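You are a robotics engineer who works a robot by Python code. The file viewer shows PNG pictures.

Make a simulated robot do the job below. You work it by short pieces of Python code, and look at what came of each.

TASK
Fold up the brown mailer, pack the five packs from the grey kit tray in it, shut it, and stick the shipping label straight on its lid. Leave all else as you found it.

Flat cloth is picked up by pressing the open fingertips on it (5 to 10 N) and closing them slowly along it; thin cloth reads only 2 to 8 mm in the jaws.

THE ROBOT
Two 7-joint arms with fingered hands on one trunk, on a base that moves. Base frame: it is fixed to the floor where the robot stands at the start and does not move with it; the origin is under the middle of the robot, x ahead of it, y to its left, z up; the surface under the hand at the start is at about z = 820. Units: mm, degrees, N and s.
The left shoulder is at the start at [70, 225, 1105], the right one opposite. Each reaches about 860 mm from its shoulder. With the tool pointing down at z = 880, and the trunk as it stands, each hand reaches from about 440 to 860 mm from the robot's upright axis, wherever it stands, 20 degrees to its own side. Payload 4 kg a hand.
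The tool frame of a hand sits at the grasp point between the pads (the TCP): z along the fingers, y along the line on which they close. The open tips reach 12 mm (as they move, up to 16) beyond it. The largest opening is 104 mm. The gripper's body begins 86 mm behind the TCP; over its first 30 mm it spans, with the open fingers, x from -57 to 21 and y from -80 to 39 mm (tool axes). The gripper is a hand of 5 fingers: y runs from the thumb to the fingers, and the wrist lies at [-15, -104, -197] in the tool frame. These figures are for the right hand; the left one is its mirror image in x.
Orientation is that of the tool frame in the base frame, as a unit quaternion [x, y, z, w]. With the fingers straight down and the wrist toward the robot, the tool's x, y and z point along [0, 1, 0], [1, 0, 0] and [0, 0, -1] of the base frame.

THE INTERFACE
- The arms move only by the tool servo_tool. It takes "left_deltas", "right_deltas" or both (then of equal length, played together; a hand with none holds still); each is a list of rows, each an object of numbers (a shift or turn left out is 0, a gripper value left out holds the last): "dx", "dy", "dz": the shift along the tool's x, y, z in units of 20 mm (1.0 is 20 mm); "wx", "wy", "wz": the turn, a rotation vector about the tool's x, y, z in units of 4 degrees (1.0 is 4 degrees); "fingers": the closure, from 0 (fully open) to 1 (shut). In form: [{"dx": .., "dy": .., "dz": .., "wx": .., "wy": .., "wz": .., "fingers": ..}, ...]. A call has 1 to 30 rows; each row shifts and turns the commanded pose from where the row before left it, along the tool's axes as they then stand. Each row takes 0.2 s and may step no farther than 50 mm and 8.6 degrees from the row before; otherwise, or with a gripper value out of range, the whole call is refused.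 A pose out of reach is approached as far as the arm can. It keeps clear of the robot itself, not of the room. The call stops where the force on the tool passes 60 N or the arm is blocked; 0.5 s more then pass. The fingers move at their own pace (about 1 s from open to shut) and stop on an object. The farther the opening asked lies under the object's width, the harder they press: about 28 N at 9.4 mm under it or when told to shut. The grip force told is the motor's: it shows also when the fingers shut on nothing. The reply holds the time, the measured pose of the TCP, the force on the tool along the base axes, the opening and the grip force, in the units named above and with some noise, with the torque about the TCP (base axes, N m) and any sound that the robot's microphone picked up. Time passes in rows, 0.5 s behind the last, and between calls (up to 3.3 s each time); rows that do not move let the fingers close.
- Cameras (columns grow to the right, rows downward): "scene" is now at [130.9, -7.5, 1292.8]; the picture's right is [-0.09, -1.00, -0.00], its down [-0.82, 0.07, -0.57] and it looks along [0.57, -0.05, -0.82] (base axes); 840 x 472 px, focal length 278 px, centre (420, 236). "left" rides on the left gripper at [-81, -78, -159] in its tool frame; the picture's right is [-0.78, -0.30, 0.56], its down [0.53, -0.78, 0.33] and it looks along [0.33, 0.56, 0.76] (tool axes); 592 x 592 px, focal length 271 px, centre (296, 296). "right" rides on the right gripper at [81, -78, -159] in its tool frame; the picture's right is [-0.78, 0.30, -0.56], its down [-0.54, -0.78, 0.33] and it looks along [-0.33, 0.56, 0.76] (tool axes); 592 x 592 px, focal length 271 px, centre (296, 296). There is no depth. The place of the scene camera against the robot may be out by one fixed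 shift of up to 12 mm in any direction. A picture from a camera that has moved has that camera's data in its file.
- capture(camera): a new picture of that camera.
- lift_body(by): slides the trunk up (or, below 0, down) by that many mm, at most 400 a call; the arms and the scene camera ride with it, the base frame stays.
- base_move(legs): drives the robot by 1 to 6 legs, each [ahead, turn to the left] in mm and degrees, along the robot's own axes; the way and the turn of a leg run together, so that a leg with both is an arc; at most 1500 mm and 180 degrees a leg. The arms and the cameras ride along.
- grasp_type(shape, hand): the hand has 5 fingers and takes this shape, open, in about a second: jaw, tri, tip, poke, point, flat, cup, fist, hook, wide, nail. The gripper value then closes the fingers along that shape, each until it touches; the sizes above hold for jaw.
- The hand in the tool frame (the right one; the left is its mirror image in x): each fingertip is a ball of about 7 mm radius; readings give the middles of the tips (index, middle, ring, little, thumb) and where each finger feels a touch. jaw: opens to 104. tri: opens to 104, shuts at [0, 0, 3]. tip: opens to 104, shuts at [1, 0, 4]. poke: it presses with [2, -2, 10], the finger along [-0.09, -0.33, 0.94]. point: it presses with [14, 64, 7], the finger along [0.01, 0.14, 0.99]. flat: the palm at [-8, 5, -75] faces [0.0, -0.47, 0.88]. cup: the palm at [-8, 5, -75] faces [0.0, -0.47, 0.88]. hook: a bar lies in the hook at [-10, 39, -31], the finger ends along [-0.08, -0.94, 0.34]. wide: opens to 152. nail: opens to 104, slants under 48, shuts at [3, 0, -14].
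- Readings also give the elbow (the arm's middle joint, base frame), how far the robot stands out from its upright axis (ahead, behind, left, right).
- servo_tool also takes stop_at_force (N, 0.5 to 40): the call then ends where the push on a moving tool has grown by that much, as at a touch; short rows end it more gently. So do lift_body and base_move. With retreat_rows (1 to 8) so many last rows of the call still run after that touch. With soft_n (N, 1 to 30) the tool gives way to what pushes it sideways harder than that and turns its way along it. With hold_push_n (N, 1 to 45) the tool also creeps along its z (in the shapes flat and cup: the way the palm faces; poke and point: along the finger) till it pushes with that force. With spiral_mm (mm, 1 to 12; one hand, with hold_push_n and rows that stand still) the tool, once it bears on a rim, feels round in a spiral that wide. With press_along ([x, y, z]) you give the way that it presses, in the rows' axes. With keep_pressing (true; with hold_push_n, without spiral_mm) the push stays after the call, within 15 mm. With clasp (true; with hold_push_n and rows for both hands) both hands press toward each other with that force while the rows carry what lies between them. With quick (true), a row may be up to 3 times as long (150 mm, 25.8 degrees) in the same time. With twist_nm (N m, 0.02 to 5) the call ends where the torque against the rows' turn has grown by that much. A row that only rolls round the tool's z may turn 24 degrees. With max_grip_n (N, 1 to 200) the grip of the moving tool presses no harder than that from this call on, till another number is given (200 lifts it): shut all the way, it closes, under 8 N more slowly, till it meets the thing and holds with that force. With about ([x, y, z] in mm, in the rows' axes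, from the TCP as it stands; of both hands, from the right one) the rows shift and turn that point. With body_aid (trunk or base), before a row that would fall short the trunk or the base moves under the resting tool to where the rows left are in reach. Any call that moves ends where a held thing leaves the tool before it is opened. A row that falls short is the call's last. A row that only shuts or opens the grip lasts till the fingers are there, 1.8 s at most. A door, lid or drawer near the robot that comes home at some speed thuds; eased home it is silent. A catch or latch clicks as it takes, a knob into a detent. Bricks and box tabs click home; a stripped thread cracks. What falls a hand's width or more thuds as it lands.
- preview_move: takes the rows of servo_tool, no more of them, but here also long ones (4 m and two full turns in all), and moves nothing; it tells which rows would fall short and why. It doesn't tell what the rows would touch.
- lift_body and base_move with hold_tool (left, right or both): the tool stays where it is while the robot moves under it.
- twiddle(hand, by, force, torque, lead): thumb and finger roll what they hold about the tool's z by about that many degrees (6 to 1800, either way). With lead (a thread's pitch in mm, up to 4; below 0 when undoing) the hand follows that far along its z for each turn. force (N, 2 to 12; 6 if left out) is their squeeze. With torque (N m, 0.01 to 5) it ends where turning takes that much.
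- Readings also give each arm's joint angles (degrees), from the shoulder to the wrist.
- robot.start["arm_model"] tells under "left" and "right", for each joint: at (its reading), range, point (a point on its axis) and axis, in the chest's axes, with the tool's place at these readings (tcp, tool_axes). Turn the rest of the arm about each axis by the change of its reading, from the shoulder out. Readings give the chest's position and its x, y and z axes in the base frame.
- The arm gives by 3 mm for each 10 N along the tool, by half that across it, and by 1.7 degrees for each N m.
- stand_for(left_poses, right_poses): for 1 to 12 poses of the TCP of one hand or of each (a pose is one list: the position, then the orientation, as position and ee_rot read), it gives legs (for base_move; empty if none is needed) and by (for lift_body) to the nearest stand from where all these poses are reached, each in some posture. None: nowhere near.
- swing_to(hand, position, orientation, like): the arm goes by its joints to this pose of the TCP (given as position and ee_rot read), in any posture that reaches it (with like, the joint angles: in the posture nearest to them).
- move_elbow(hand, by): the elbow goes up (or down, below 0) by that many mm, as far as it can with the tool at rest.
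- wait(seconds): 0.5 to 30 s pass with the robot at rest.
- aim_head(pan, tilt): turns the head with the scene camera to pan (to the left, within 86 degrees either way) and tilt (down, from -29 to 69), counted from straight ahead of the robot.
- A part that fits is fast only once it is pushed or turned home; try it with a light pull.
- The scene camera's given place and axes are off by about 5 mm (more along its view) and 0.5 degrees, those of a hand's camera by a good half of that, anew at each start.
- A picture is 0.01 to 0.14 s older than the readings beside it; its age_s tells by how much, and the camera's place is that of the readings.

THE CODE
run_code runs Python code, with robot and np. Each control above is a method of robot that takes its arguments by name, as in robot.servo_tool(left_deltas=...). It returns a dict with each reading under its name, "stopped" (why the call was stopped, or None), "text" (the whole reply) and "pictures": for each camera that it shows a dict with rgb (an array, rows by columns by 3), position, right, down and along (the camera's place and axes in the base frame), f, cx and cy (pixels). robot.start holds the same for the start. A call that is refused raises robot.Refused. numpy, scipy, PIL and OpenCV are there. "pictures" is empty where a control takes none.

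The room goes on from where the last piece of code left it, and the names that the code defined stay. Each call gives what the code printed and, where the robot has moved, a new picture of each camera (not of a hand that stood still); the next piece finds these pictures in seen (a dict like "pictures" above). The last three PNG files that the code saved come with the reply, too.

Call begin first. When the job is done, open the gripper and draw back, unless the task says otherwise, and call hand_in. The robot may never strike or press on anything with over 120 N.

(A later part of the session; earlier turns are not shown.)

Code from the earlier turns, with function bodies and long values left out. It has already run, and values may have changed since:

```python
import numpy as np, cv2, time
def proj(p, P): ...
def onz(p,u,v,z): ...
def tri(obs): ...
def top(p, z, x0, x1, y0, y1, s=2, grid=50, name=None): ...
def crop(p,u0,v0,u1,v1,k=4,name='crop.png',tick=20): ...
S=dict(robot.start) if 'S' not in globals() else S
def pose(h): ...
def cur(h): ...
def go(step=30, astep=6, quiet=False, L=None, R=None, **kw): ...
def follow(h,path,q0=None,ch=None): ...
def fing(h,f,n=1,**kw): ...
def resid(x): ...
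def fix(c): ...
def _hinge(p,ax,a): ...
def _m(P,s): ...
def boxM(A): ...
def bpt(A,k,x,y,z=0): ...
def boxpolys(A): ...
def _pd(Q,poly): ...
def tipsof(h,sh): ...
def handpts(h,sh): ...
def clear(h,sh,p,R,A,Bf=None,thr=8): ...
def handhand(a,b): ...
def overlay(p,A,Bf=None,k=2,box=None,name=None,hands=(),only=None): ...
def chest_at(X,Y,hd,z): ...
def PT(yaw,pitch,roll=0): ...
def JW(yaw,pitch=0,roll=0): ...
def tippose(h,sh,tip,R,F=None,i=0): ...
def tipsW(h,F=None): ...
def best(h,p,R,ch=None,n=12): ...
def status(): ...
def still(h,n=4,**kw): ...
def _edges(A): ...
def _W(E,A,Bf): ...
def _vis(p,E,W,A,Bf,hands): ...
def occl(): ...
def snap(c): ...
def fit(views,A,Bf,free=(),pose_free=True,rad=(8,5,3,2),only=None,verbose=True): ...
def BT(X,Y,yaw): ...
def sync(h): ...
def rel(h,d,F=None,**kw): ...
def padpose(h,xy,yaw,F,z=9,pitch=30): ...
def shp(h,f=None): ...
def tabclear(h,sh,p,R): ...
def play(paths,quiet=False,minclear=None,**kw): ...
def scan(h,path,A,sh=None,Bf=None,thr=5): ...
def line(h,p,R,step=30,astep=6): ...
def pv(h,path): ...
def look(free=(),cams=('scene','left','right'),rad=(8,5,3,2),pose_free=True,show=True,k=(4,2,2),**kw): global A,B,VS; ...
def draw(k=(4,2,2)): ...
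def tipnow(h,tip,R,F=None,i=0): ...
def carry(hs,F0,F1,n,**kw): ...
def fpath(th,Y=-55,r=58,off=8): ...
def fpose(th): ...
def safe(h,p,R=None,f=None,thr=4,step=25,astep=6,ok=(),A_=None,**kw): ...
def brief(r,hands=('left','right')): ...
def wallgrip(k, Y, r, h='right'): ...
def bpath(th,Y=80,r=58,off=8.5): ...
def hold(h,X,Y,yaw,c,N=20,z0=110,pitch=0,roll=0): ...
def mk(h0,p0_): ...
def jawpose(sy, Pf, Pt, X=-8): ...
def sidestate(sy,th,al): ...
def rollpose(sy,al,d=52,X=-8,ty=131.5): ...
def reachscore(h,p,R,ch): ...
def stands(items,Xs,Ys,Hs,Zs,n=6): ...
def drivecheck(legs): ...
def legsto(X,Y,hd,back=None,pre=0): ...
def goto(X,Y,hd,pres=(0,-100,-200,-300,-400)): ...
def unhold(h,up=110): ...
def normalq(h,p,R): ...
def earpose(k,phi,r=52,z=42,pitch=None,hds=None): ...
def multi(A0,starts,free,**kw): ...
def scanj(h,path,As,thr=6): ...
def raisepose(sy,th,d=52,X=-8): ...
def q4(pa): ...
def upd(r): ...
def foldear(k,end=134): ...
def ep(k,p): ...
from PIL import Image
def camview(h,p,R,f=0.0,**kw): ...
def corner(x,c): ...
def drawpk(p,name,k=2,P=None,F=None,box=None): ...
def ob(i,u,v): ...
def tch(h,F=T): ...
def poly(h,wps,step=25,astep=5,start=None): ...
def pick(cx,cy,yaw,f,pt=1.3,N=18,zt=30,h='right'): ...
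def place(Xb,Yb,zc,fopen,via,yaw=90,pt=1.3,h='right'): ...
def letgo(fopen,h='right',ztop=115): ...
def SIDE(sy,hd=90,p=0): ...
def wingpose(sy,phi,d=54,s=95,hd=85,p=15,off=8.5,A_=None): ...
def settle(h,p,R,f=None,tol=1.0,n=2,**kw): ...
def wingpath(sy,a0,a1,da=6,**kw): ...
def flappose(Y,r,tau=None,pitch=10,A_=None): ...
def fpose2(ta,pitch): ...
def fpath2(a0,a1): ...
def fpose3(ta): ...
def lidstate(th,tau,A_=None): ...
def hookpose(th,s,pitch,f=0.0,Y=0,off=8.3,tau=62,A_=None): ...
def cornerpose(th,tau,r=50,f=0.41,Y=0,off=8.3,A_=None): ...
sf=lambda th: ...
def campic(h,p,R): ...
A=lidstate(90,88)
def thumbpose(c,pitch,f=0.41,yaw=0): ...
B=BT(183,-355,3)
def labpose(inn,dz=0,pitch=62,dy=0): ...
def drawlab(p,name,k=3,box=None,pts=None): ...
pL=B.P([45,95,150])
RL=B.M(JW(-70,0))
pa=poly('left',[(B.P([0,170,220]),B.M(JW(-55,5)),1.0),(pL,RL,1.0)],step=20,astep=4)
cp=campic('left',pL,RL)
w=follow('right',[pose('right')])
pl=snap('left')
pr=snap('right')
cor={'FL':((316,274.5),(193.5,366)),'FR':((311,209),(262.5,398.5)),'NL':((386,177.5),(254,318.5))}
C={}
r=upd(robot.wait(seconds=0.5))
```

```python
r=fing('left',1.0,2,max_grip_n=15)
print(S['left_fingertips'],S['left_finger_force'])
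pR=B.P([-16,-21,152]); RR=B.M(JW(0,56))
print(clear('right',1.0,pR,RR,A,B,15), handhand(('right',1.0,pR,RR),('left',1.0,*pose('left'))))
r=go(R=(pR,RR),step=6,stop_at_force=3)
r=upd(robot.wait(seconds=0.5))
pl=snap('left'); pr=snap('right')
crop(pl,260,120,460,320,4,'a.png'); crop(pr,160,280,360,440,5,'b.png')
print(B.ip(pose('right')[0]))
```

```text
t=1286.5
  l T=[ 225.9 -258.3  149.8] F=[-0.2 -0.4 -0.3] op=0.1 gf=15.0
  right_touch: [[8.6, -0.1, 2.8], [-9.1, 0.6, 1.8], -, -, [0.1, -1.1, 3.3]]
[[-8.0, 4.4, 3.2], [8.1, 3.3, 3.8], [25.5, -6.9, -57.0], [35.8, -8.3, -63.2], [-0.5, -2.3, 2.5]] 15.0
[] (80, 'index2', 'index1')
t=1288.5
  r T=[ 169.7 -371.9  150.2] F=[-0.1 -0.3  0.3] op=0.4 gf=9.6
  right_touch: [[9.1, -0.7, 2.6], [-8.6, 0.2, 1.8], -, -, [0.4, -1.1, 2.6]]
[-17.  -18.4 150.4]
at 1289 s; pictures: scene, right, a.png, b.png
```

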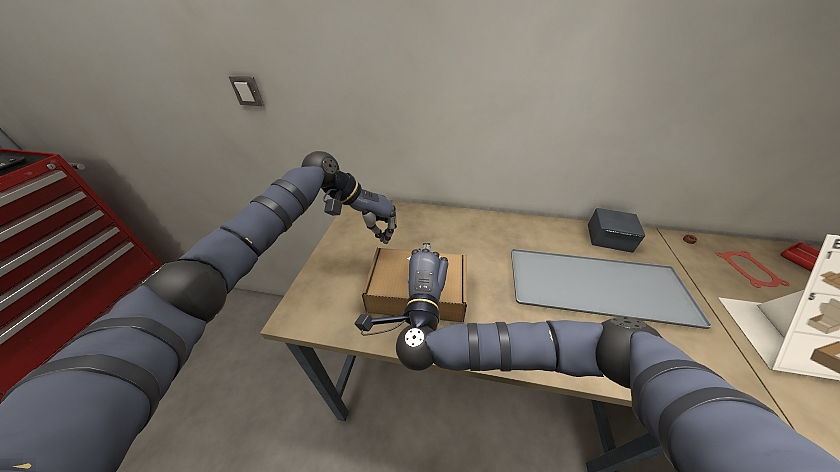

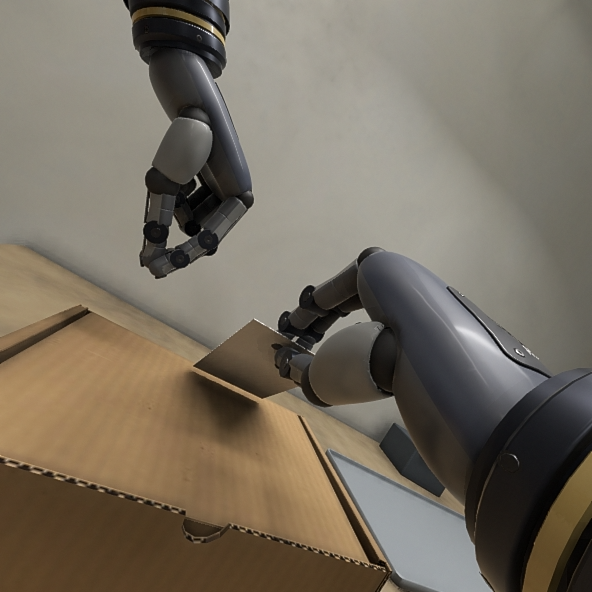

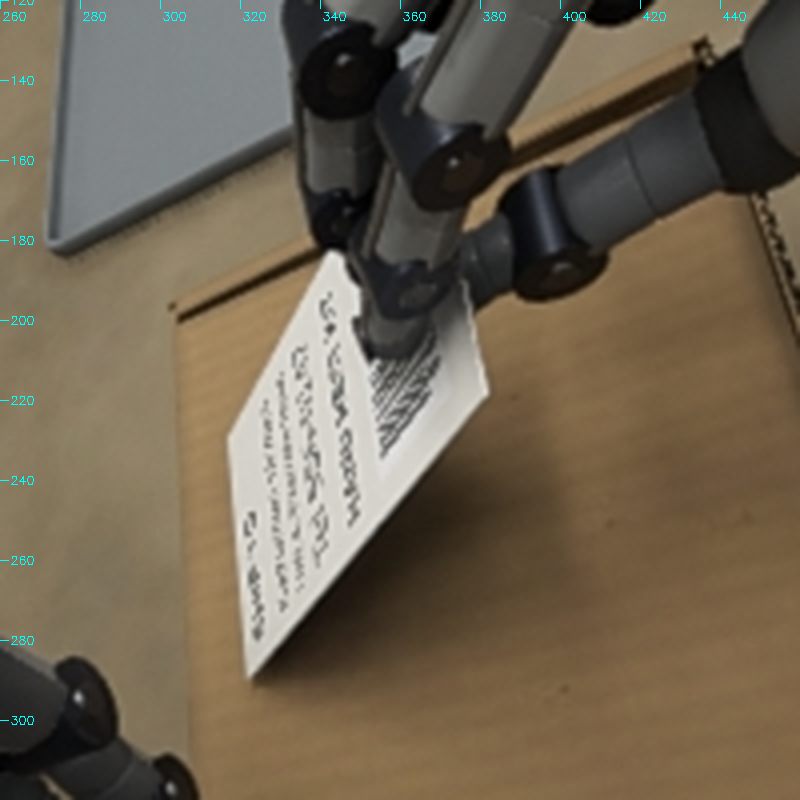

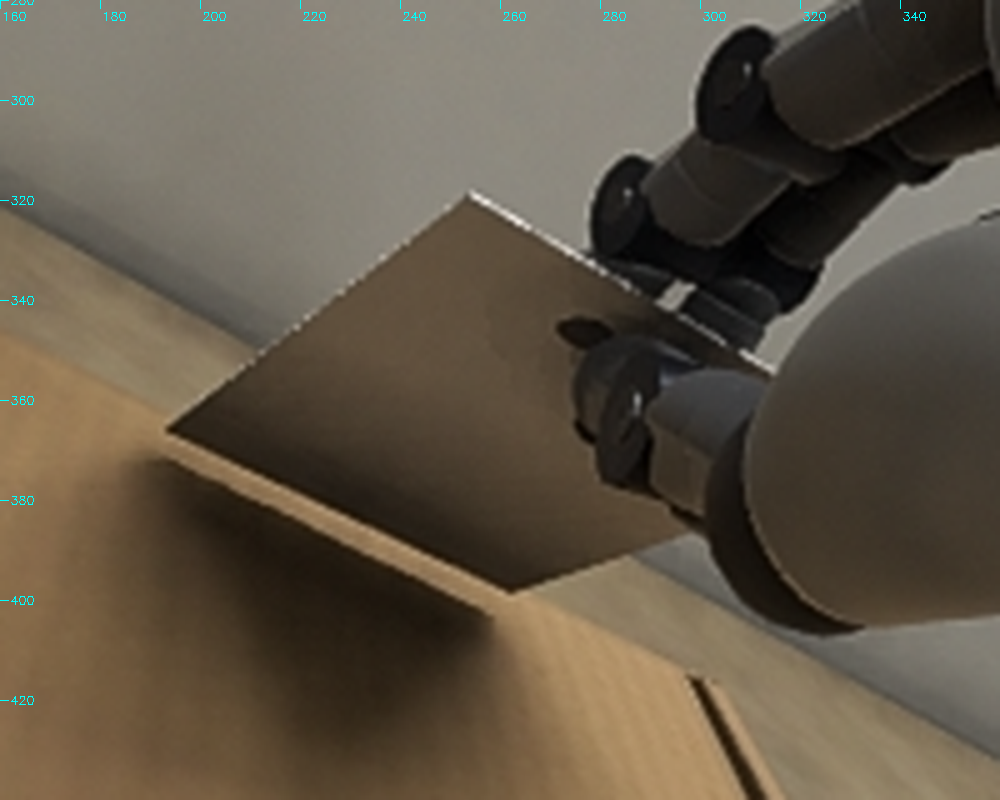

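```python
from scipy.ndimage import map_coordinates
def efit(p,a,b,w=2.5,sg=0,t0=0.1,t1=0.9,ch=None):
    g=p['rgb'].astype(float); g=g.mean(2) if ch is None else g@np.array(ch,float)
    a=np.array(a,float);b=np.array(b,float); d=(b-a); L=np.linalg.norm(d); d/=L; n=np.array([-d[1],d[0]])
    pts=[]
    ss=np.arange(-w,w+.01,0.1)
    for t in np.arange(t0*L,t1*L,1.0):
        c=a+d*t; xy=c[None]+ss[:,None]*n[None]
        f=lambda o: map_coordinates(g,[xy[:,1]-.5+o*n[1],xy[:,0]-.5+o*n[0]],order=1)
        gr=f(.7)-f(-.7); gr=np.abs(gr) if sg==0 else gr*sg
        i=gr.argmax(); m=(np.abs(ss-ss[i])<1.0); wt=np.clip(gr[m]-0.5*gr[i],0,None)
        if wt.sum()>0: pts.append((t,(ss[m]*wt).sum()/wt.sum()))
    pts=np.array(pts); k=np.ones(len(pts),bool)
    for _ in range(4):
        co=np.polyfit(pts[k,0],pts[k,1],1); e=pts[:,1]-np.polyval(co,pts[:,0]); k=np.abs(e)<max(0.3,2*e[k].std())
    return a+n*np.polyval(co,0), b+n*np.polyval(co,L), e[k].std()
def hz(p,e,z):
    a=B.ip(onz(p,*e[0],821.3+z)); b=B.ip(onz(p,*e[1],821.3+z)); d=b-a
    return np.round(a[:2],1),np.round(b[:2],1),round((np.degrees(np.arctan2(d[1],d[0]))+45)%90-45,2),round(e[2],2)
cor={'FL':((322,290),(193,366)),'FR':((316.7,229.3),(262.5,398.7)),'NL':((382,218.5),(254,318.5))}
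C={k:B.ip(tri([(pl,*a),(pr,*b)])[0]) for k,(a,b) in cor.items()}
print({k:np.round(v,1) for k,v in C.items()})
print('label far edge L',hz(pl,efit(pl,(322,290),(316.7,229.3)),C['FL'][2]))
print('lid back edge L',hz(pl,efit(pl,(304.3,205),(308,305),w=2),78))
print('label far edge R',hz(pr,efit(pr,(193,366),(262.5,398.7),w=2),C['FL'][2]))
Image.fromarray(pl['rgb']).resize((1184,1184),Image.LANCZOS).save('a.png')
top(B.cam(pl),78,-110,110,-150,150,s=3,grid=50,name='b.png')
```

```text
{'FL': array([56.5, 20. , 84.7]), 'FR': array([ 58. , -54.9,  85.7]), 'NL': array([-27.9,  20.9, 158.6])}
label far edge L (array([57.2, 18.6]), array([ 58.5, -57.9]), np.float64(0.99), np.float64(0.08))
lid back edge L (array([  81.1, -110.1]), array([75.9, 28.3]), np.float64(2.14), np.float64(0.42))
label far edge R (array([54.7, 21.4]), array([ 57.8, -53.4]), np.float64(2.38), np.float64(0.07))
at 1289 s; pictures: a.png, b.png
```

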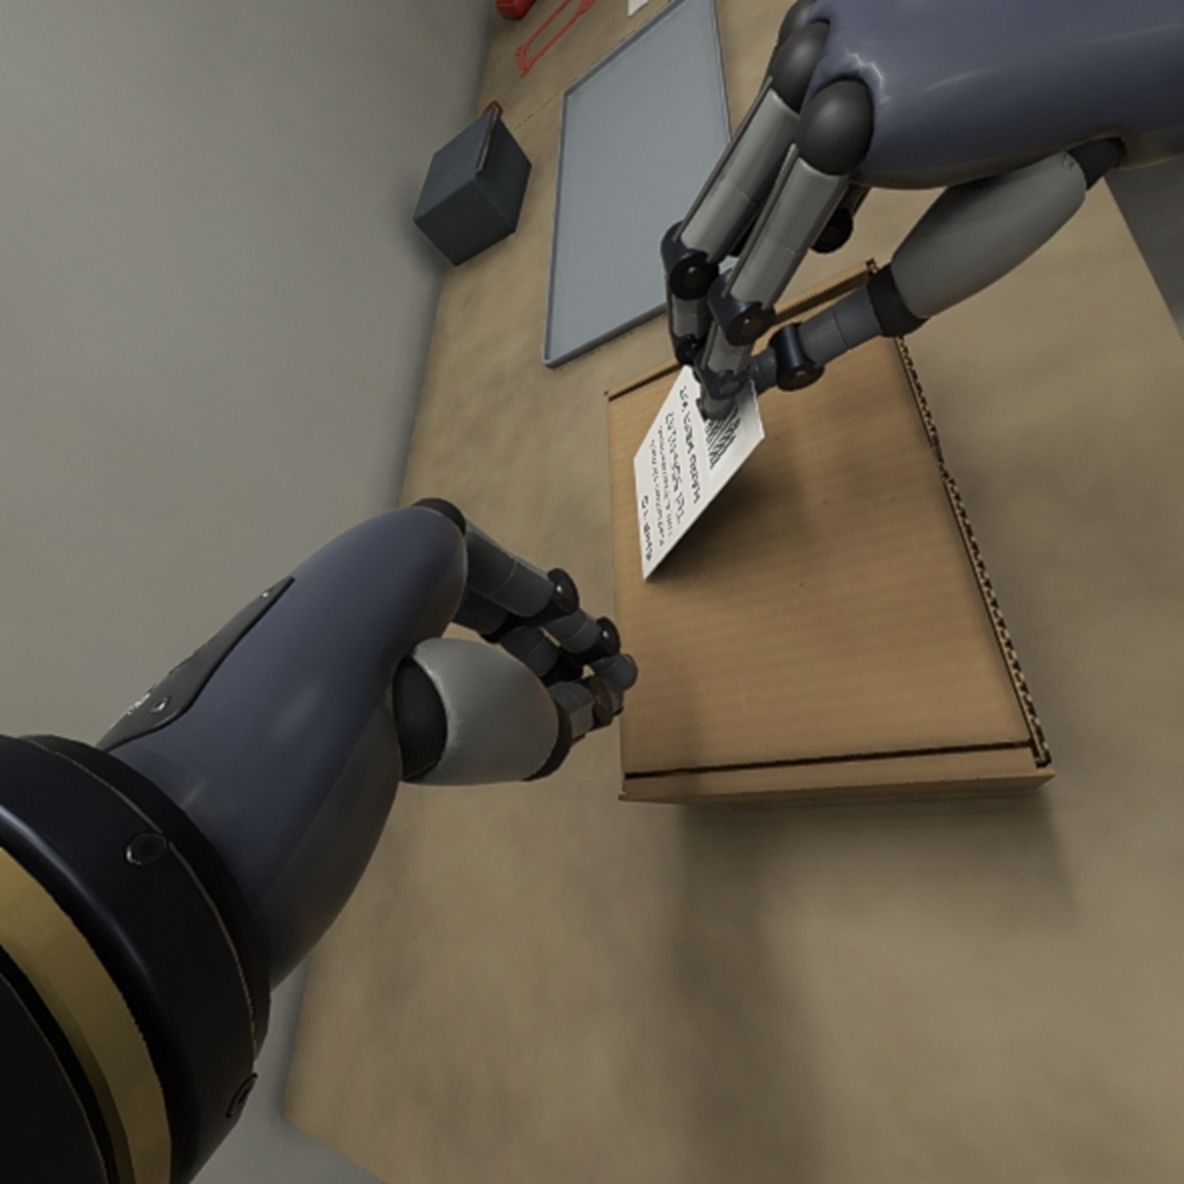

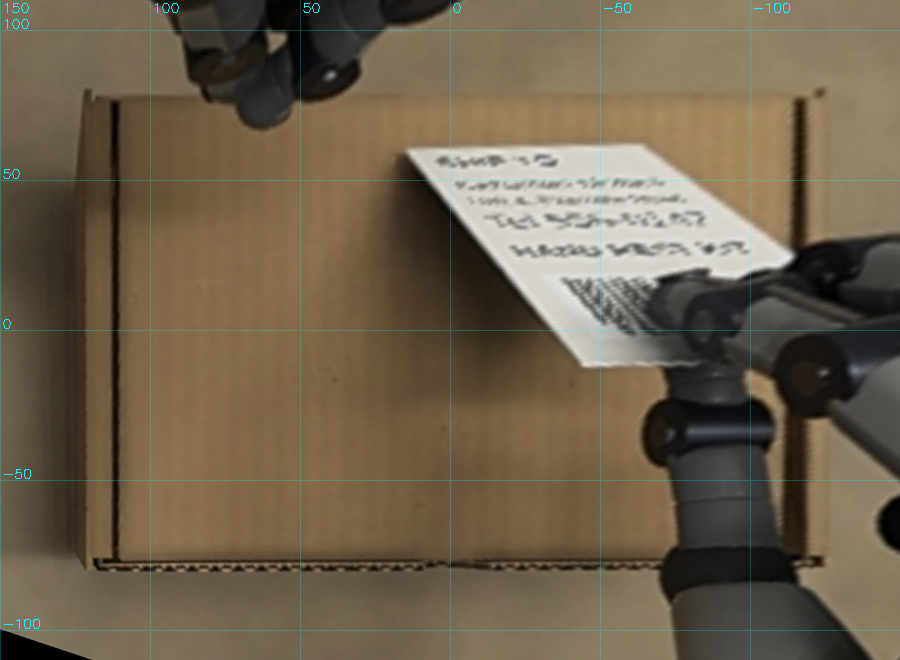

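```python
pc,Rc=cur('right'); pm,Rm=pose('right')
off=B.ip(pc)-B.ip(pm); print('cmd-meas',off)
RR=B.M(JW(-0.5,56))
E=np.array([56.0,-18.5,78.0]); rr=98.8
def arcp(th): return E+rr*np.array([-np.cos(np.radians(th)),0,np.sin(np.radians(th))])
print(arcp(41.3),arcp(30),arcp(9))
r=go(R=(B.P(arcp(41.3)+off),RR),step=3,stop_at_force=2.5)
print(B.ip(pose('right')[0]))
pa=[(B.P(arcp(t)+off),RR) for t in np.arange(40,29.9,-2)]
r=play({'right':pa},stop_at_force=3)
r=upd(robot.wait(seconds=0.5)); print(B.iv(np.array(r['right_mean force'])),B.ip(pose('right')[0]))
pl=snap('left'); pr=snap('right')
crop(pl,260,120,460,320,4,'a.png'); crop(pr,160,280,360,440,5,'b.png')
```

```text
cmd-meas [ 1.  -2.6  1.6]
[-18.2 -18.5 143.2] [-29.6 -18.5 127.4] [-41.6 -18.5  93.5]
t=1290.4
  r T=[ 169.5 -373.4  145.3] F=[-1.1 -0.7  0.4] op=0.0 gf=9.6
  right_touch: [[7.6, -1.2, 2.7], [-9.6, -0.3, 3.0], -, -, [0.3, -1.5, 2.9]]
[-17.4 -19.7 145.3]
t=1291.9
  r T=[ 157.7 -373.3  129. ] F=[ 0.1 -0.2 -0.1] op=0.0 gf=10.0
  right_touch: [[7.6, -1.5, 4.4], [-10.0, -0.7, 3.7], -, -, [0.3, -1.4, 2.4]]
[ 0.2 -0.1  0.5] [-29.1 -18.8 128.9]
at 1292 s; pictures: scene, right, a.png, b.png
```

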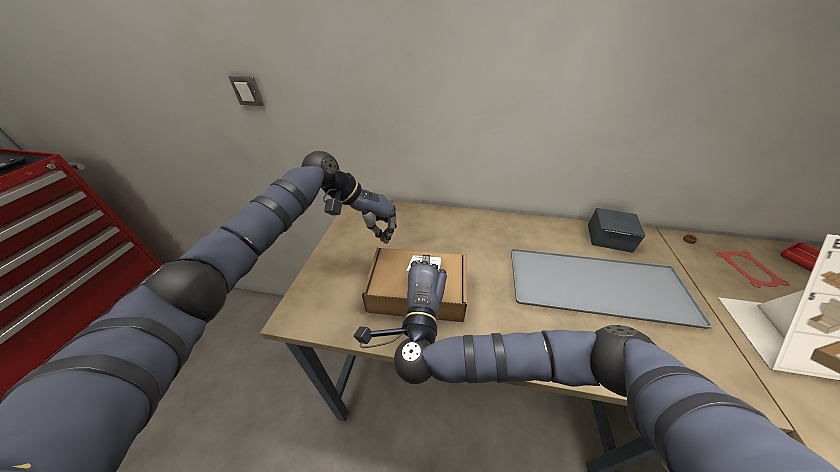

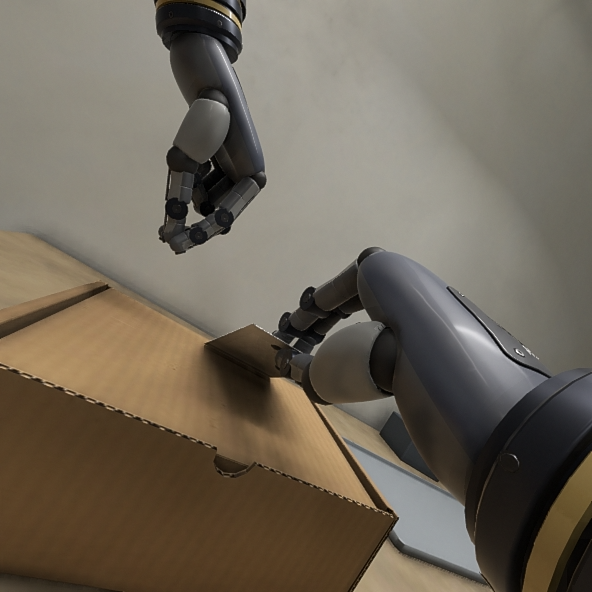

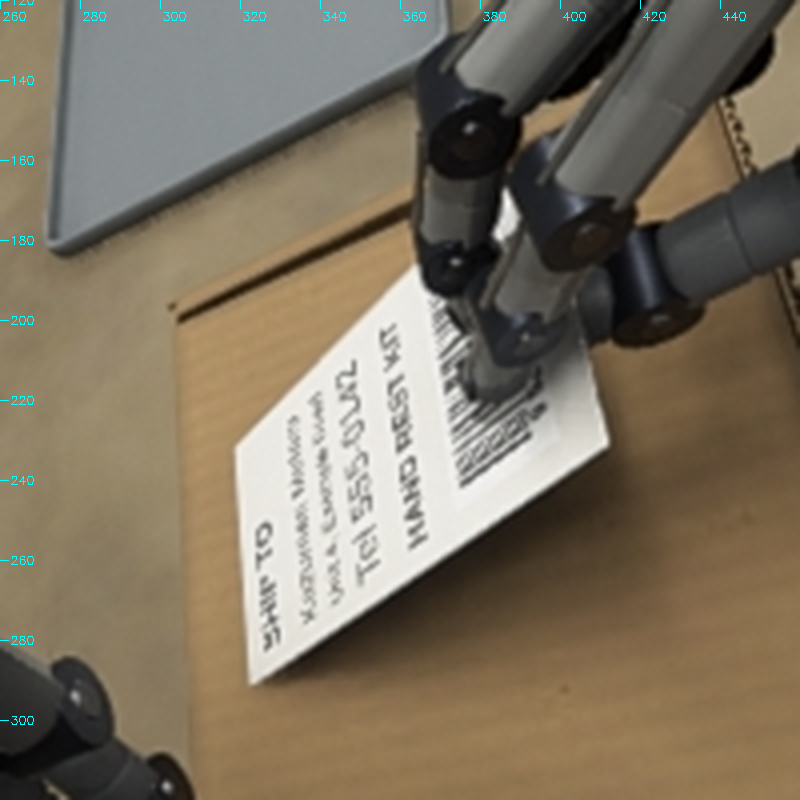

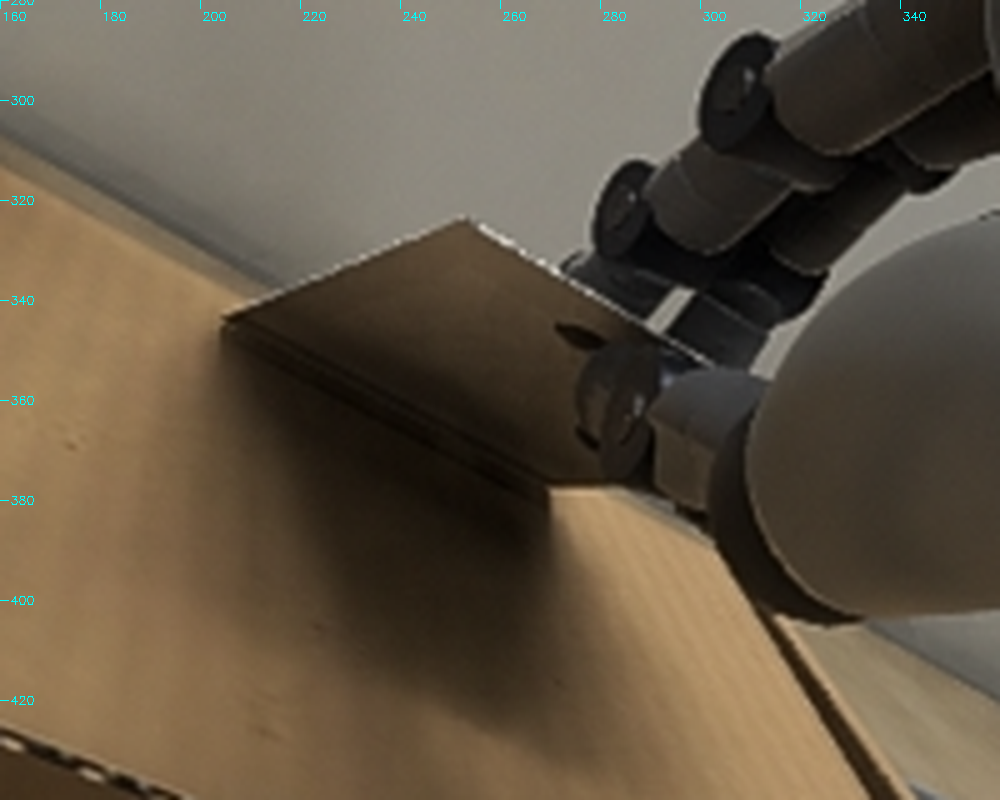

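```python
cor={'FL':((322.5,291.3),(204,344)),'FR':((318.5,231.5),(269.5,377)),'NL':((412.3,231),(253.3,323.5))}
C={k:B.ip(tri([(pl,*a),(pr,*b)])[0]) for k,(a,b) in cor.items()}
print({k:np.round(v,1) for k,v in C.items()})
print('label far edge L',hz(pl,efit(pl,(322.5,291.3),(318.5,231.5)),C['FL'][2]))
print('lid back edge L',hz(pl,efit(pl,(304,205),(308,305),w=2,ch=(1,-1,0)),78))
for th in [18,14,11,9]:
  for pt in [50,56,60,64]:
    R_=B.M(JW(-0.5,pt)); p_=B.P(arcp(th))
    w=follow('right',[(p_,R_)])
    print(th,pt,np.round(arcp(th)),clear('right',1.0,p_,R_,A,B,12),round(w[1]),tabclear('right',1.0,p_,R_))
```

```text
{'FL': array([58.3, 19.7, 80.2]), 'FR': array([ 58.1, -55.1,  81.6]), 'NL': array([-41.3,  20.6, 133.9])}
label far edge L (array([58.6, 17.8]), array([ 58.8, -58. ]), np.float64(0.17), np.float64(0.09))
lid back edge L (array([  78.8, -109.2]), array([78.2, 27.6]), np.float64(0.25), np.float64(0.24))
18 50 [-38. -18. 109.] [] 21 (np.float64(92.96416067023334), 'thumbT')
18 56 [-38. -18. 109.] [] 20 (np.float64(92.71099975339222), 'thumbT')
18 60 [-38. -18. 109.] [] 19 (np.float64(90.82699473359777), 'cuff')
18 64 [-38. -18. 109.] [] 18 (np.float64(78.71677871303231), 'wrist')
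14 50 [-40. -18. 102.] [('lid', 'thumbT', 9)] 21 (np.float64(86.33516491123576), 'thumbT')
14 56 [-40. -18. 102.] [('lid', 'thumbT', 9)] 20 (np.float64(86.08200399439464), 'thumbT')
14 60 [-40. -18. 102.] [('lid', 'thumbT', 8)] 19 (np.float64(84.46109655200158), 'cuff')
14 64 [-40. -18. 102.] [('lid', 'thumbT', 8)] 18 (np.float64(73.1488350986896), 'cuff')
11 50 [-41. -18.  97.] [('lid', 'thumbT', 4)] 21 (np.float64(81.28521036919118), 'thumbT')
11 56 [-41. -18.  97.] [('lid', 'thumbT', 3)] 20 (np.float64(81.03204945235005), 'thumbT')
11 60 [-41. -18.  97.] [('f', 'thumb2', 10), ('lid', 'thumbT', 3), ('tuck', 'thumb2', 11)] 19 (np.float64(79.60614201473268), 'cuff')
11 64 [-41. -18.  97.] [('f', 'thumb2', 7), ('lid', 'thumbT', 3), ('tuck', 'thumb2', 8)] 18 (np.float64(68.42786529688951), 'cuff')
9 50 [-42. -18.  93.] [('lid', 'thumbT', 0)] 21 (np.float64(77.8890067719634), 'thumbT')
9 56 [-42. -18.  93.] [('f', 'thumb2', 9), ('lid', 'thumbT', 0), ('tuck', 'thumb2', 9)] 20 (np.float64(77.63584585512227), 'thumbT')
9 60 [-42. -18.  93.] [('f', 'thumb2', 6), ('lid', 'thumbT', 0), ('tuck', 'thumb2', 7)] 19 (np.float64(76.28883853751294), 'cuff')
9 64 [-42. -18.  93.] [('f', 'thumb2', 4), ('lid', 'thumbT', 0), ('tuck', 'thumb2', 5)] 18 (np.float64(65.18773984034469), 'cuff')
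at 1292 s; pictures: none, as the robot has not moved
```

```python
RR=B.M(JW(-0.5,57))
pa=[(B.P(arcp(t)+off),RR) for t in np.arange(28,11.4,-1.5)]
r=play({'right':pa},stop_at_force=3.5)
r=upd(robot.wait(seconds=0.5)); print(B.iv(np.array(r['right_mean force'])),B.ip(pose('right')[0]),r.get('right_touch'),r['right_fingertips'])
pl=snap('left'); pr=snap('right')
crop(pl,280,140,480,340,4,'a.png'); crop(pr,160,260,360,420,5,'b.png')
```

```text
t=1295.2
  r T=[ 147.9 -374.7   99.1] F=[0.4 0.8 1.6] op=0.0 gf=10.0
  right_touch: [[7.9, 0.8, 5.9], [-7.4, 1.3, 7.8], -, -, [-0.5, -3.5, 0.3]]
[-0.2  0.2  1.1] [-39.  -19.7  99.1] [[8.4, 0.4, 5.2], [-6.8, 1.4, 8.3], None, None, [-0.8, -3.1, 0.1]] [[8.1, 4.0, 4.2], [-9.7, 4.7, 2.9], [-25.3, -3.9, -65.9], [-37.6, -4.6, -71.4], [-0.8, -6.8, 3.7]]
at 1296 s; pictures: scene, right, a.png, b.png
```

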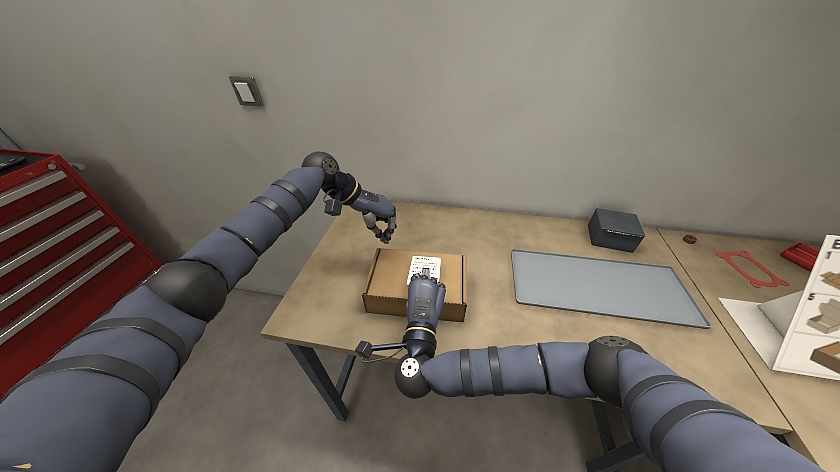

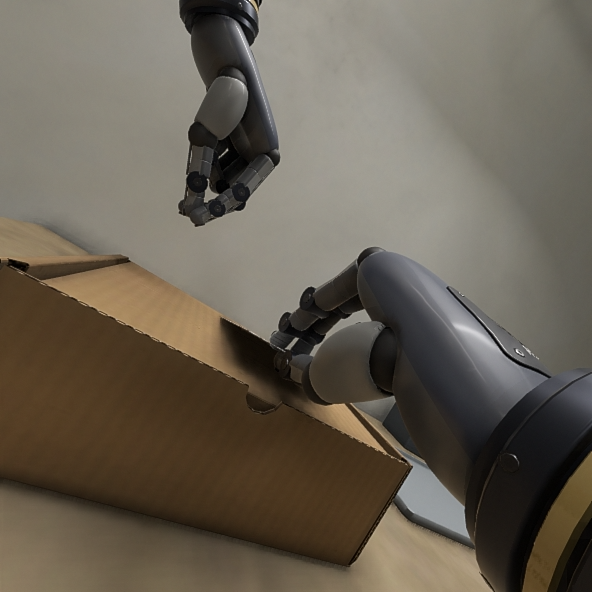

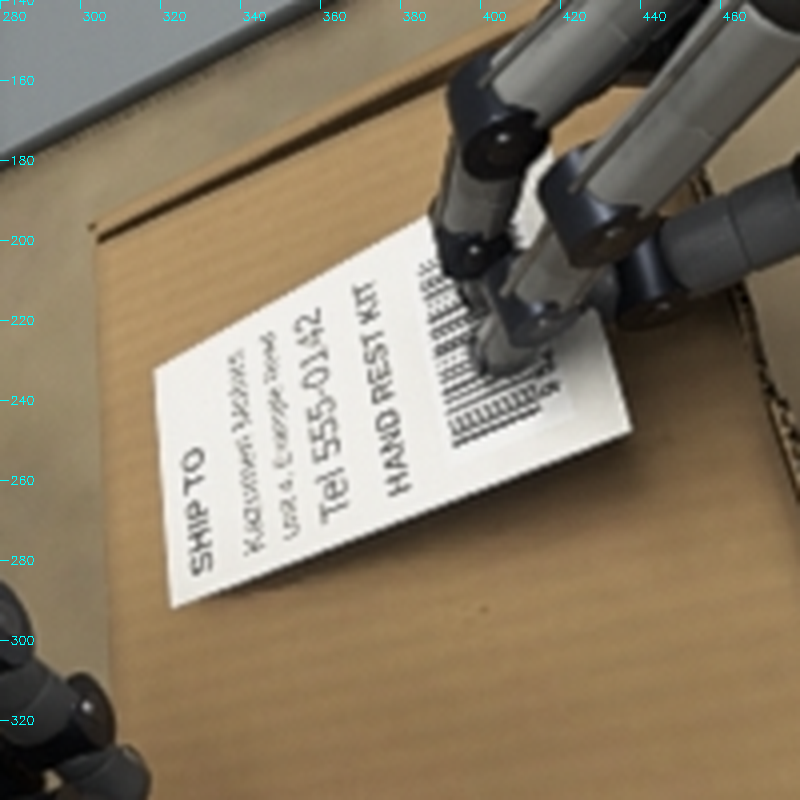

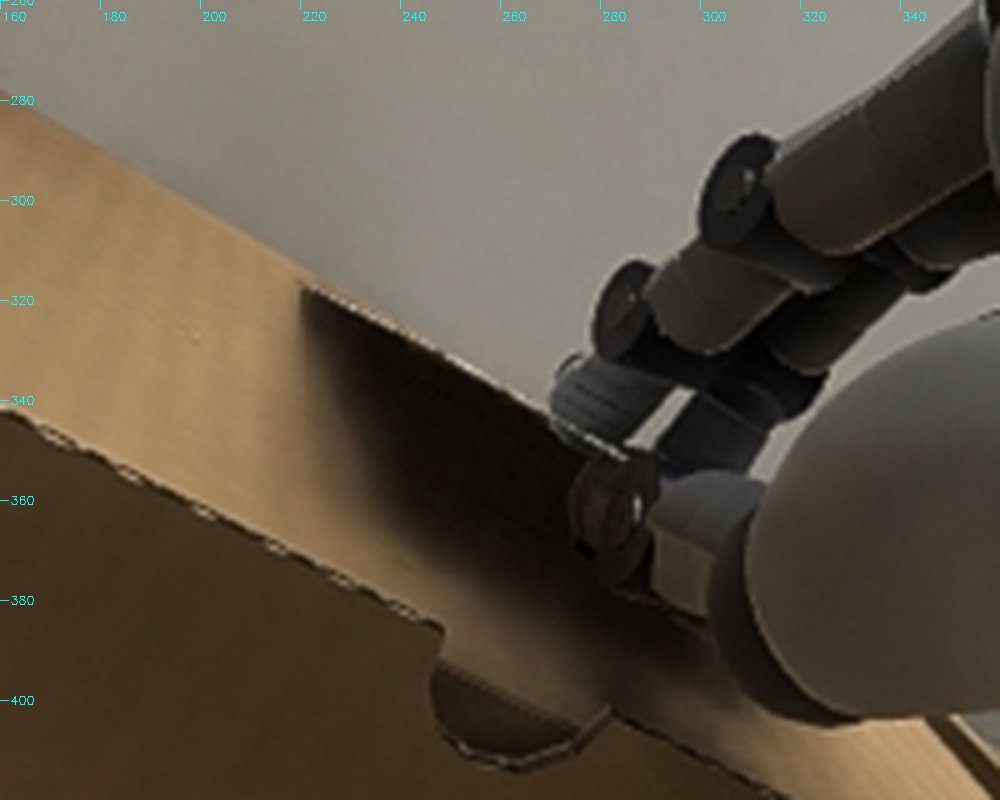

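```python
RL=B.M(JW(-70,0))
p1=B.P([45,-18,118]); p2=B.P([45,-18,86])
pa=poly('left',[(B.P([45,40,135]),RL),(p1,RL)],step=15)
print(pv('left',pa+[(p2,RL)]),min(handhand(('left',1.0,it[0],it[1]),('right',1.0,*pose('right'))) for it in pa+[(p2,RL)]))
print(handhand(('left',1.0,p2,RL),('right',0.7,*pose('right'))))
r=play({'left':pa},stop_at_force=5)
r=settle('left',p1,RL)
print(B.ip(pose('left')[0]))
pl=snap('left'); crop(pl,200,200,500,500,3,'a.png'); pr=snap('right'); crop(pr,160,220,360,420,4,'b.png')
```

```text
preview left OK
True (49, 'thumb1', 'index2')
(39, 'thumb1', 'index2')
t=1300.9
  l T=[ 231.4 -367.9  117.8] F=[-0.3 -0.1 -0.1] op=0.1 gf=14.9
  right_touch: [[7.9, 0.4, 6.5], [-8.2, 0.7, 7.3], -, -, [-0.4, -3.1, -0.1]]
[ 45.  -18.5 117.7]
at 1301 s; pictures: scene, left, a.png, b.png
```

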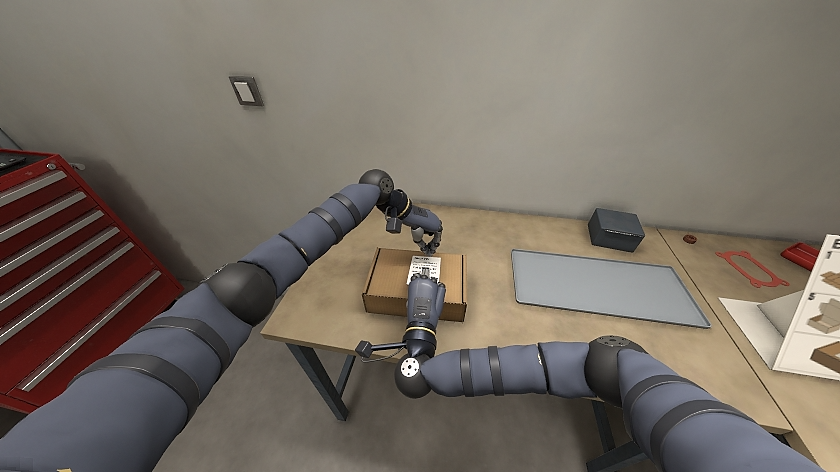

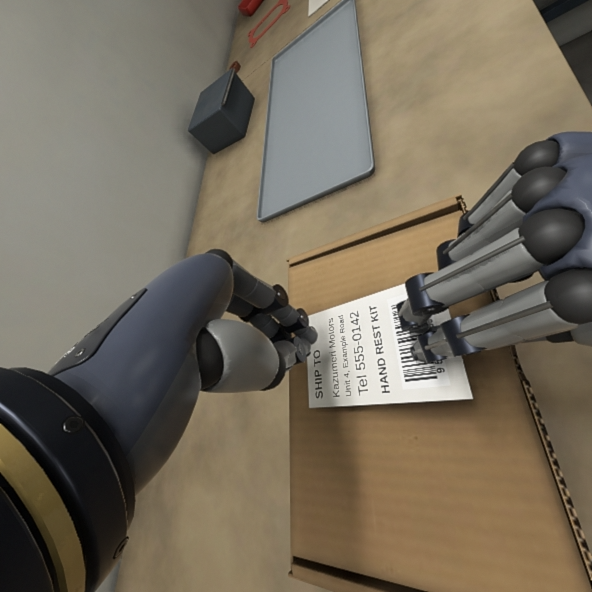

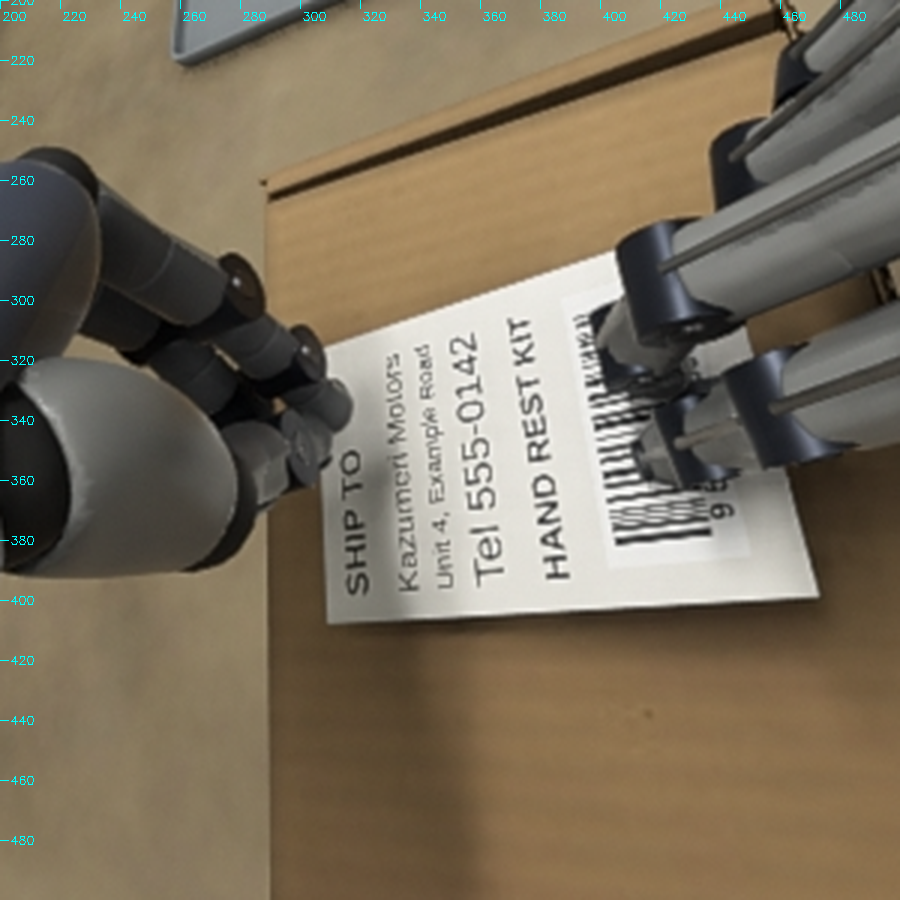

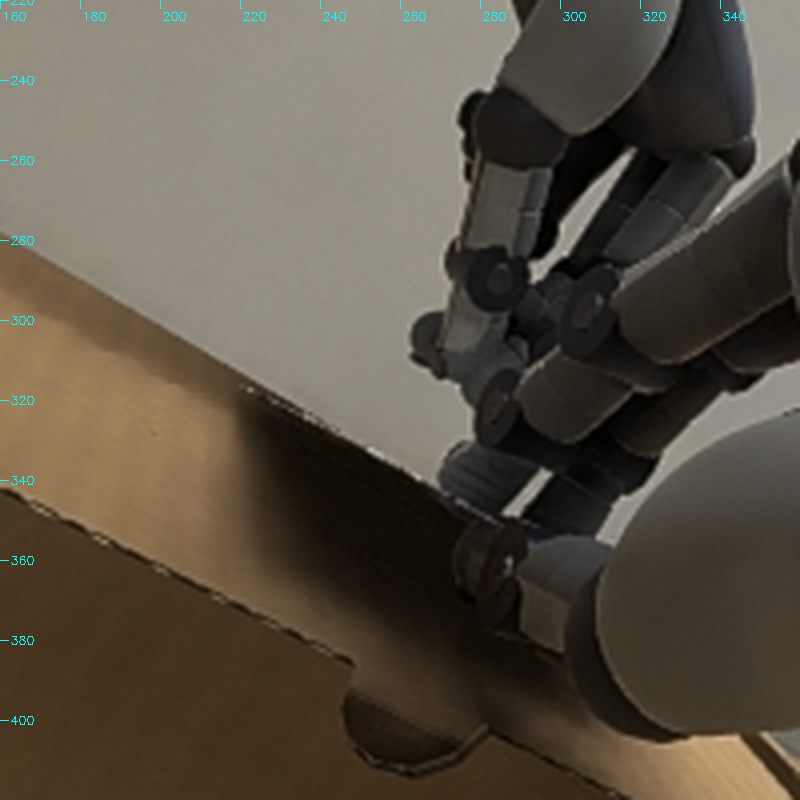

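```python
print('label far edge L',hz(pl,efit(pl,(309,407),(307,362)),80))
print('lid back edge L',hz(pl,efit(pl,(289,400),(289.3,540),w=2,ch=(1,-1,0)),78.5))
r=rel('left',[0,0,-17],F=B,stop_at_force=2)
r=rel('left',[0,0,-14],F=B,step=1.5,stop_at_force=2)
r=upd(robot.wait(seconds=0.6)); print(B.iv(np.array(r['left_mean force'])),B.iv(np.array(r['right_mean force'])),B.ip(pose('left')[0]),r.get('left_touch'))
pl=snap('left'); crop(pl,200,200,500,500,3,'a.png')
```

```text
label far edge L (array([58.4, 17.6]), array([ 58.7, -17.1]), np.float64(0.43), np.float64(0.07))
lid back edge L (array([76.8, 11.6]), array([ 78.2, 102.2]), np.float64(-0.86), np.float64(0.19))
t=1302.4
  l T=[ 232.2 -367.5   99.4] F=[-0.1  0.4 -0.2] op=0.1 gf=14.4
  right_touch: [[7.7, -0.4, 5.5], [-8.1, 1.2, 6.7], -, -, [-0.1, -2.4, -0.1]]
t=1304.0 STOP stopped in row 5 (left hand): the force on the tool changed by as much as was asked; the c
  l T=[ 233.2 -369.5   96.6] F=[-0.2 -0.2  0.7] op=0.1 gf=15.3
  right_touch: [[7.0, 0.7, 6.3], [-7.6, 1.0, 7.2], -, -, [-0.2, -3.1, 0.3]]
[-0.  -0.2  0.7] [-0.3  0.2  0.3] [ 46.6 -20.   96.6] None
at 1305 s; pictures: scene, left, a.png
```

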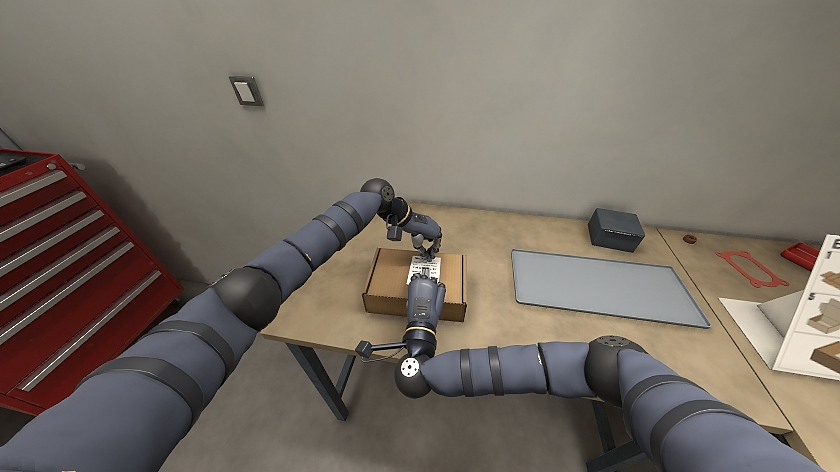

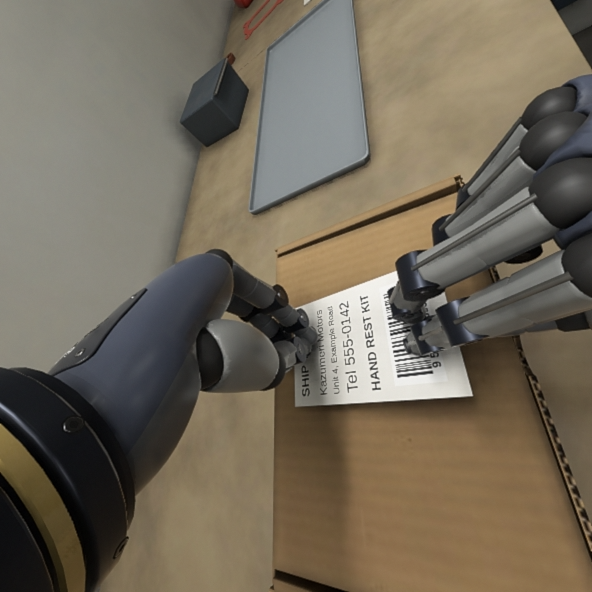

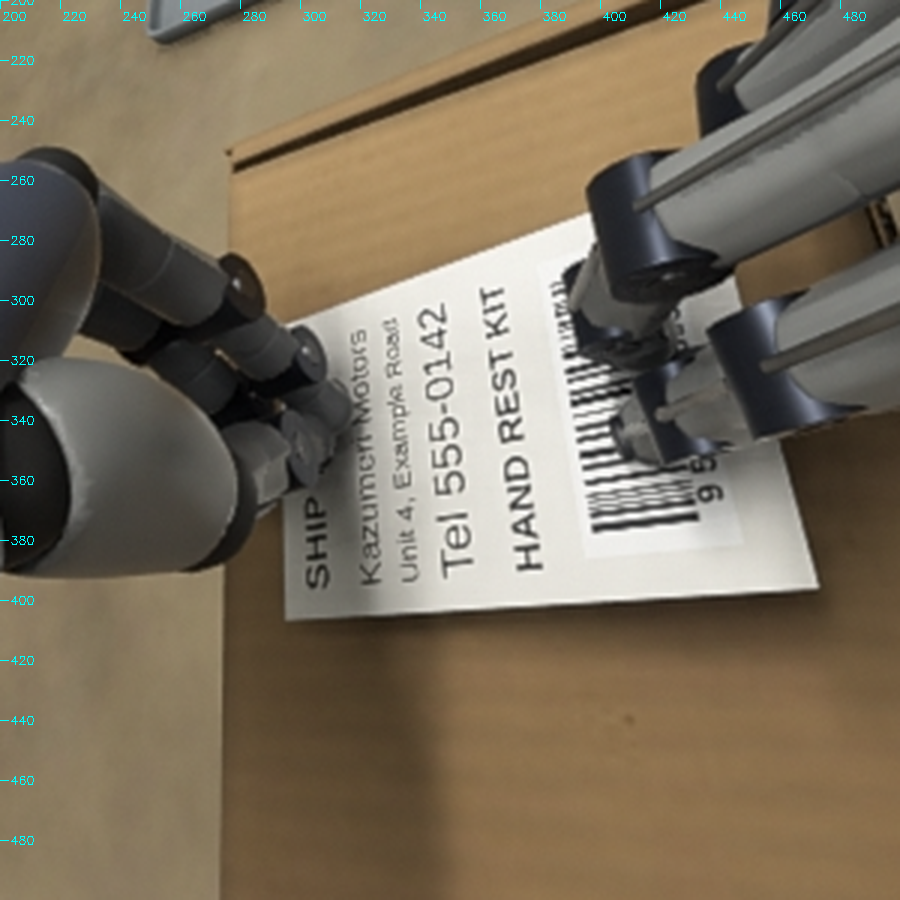

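```python
print(B.ip(cur('left')[0]))
r=rel('left',[0,0,-1.5],F=B)
r=upd(robot.wait(seconds=0.6)); print(B.iv(np.array(r['left_mean force'])),B.iv(np.array(r['right_mean force'])),B.ip(pose('left')[0]),r.get('left_touch'))
```

```text
[ 46.6 -20.   96.6]
t=1305.0
  l T=[ 231.8 -369.5   95.4] F=[1.7 0.2 1.4] op=0.1 gf=14.7
  right_touch: [[7.9, -0.5, 6.5], [-7.9, 1.1, 6.5], -, -, [0.2, -3.3, 0.4]]
[1.5 0.3 2. ] [-0.1 -0.1 -0.1] [ 45.1 -19.8  95.3] None
at 1306 s; pictures: scene
```

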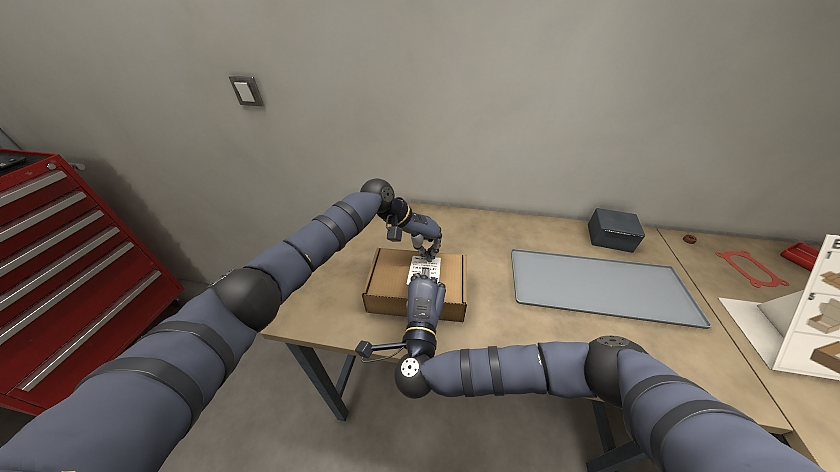

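```python
r=rel('left',[1.2,0,0],F=B)
r=upd(robot.servo_tool(left_deltas=[{}]*6,hold_push_n=3,keep_pressing=True))
print(r['stopped'],B.iv(np.array(r.get('left_mean force',r['left_wrist_force']))),B.ip(pose('left')[0]))
r=fing('right',0.92,3)
r=upd(robot.wait(seconds=0.6)); print(B.iv(np.array(r['left_mean force'])),B.iv(np.array(r['right_mean force'])),B.ip(pose('left')[0]),B.ip(pose('right')[0]),r.get('right_touch'),r['right_opening'],r['right_fingertips'])
pl=snap('left'); crop(pl,200,200,500,500,3,'a.png'); pr=snap('right'); crop(pr,160,220,360,420,4,'b.png')
```

```text
t=1306.0
  l T=[ 232.4 -369.5   95.2] F=[-0.4 -0.5  2.5] op=0.1 gf=15.2
  right_touch: [[7.8, -0.3, 6.0], [-8.6, 1.0, 7.5], -, -, [-0.3, -3.0, -0.2]]
None [-0.4 -0.1  3. ] [ 45.6 -19.9  95.3]
t=1309.1
  r T=[ 148.  -374.9   98.9] F=[ 0.1 -0.1 -0.3] op=8.0 gf=0.1
  left_still pressing with: 3 | right_touch: [-, -, -, -, [-0.4, -9.4, -3.5]]
[ 0.2 -0.2  3.1] [-0.2 -0.1 -0.7] [ 46.  -18.7  95.3] [-39.2 -19.8  98.9] [None, None, None, None, [0.3, -7.5, -1.9]] 8.1 [[8.4, 10.0, 4.4], [-9.4, 9.9, 3.4], [-25.3, -3.9, -65.9], [-37.6, -4.6, -71.4], [-0.4, -11.8, 3.0]]
at 1310 s; pictures: scene, right, a.png, b.png
```

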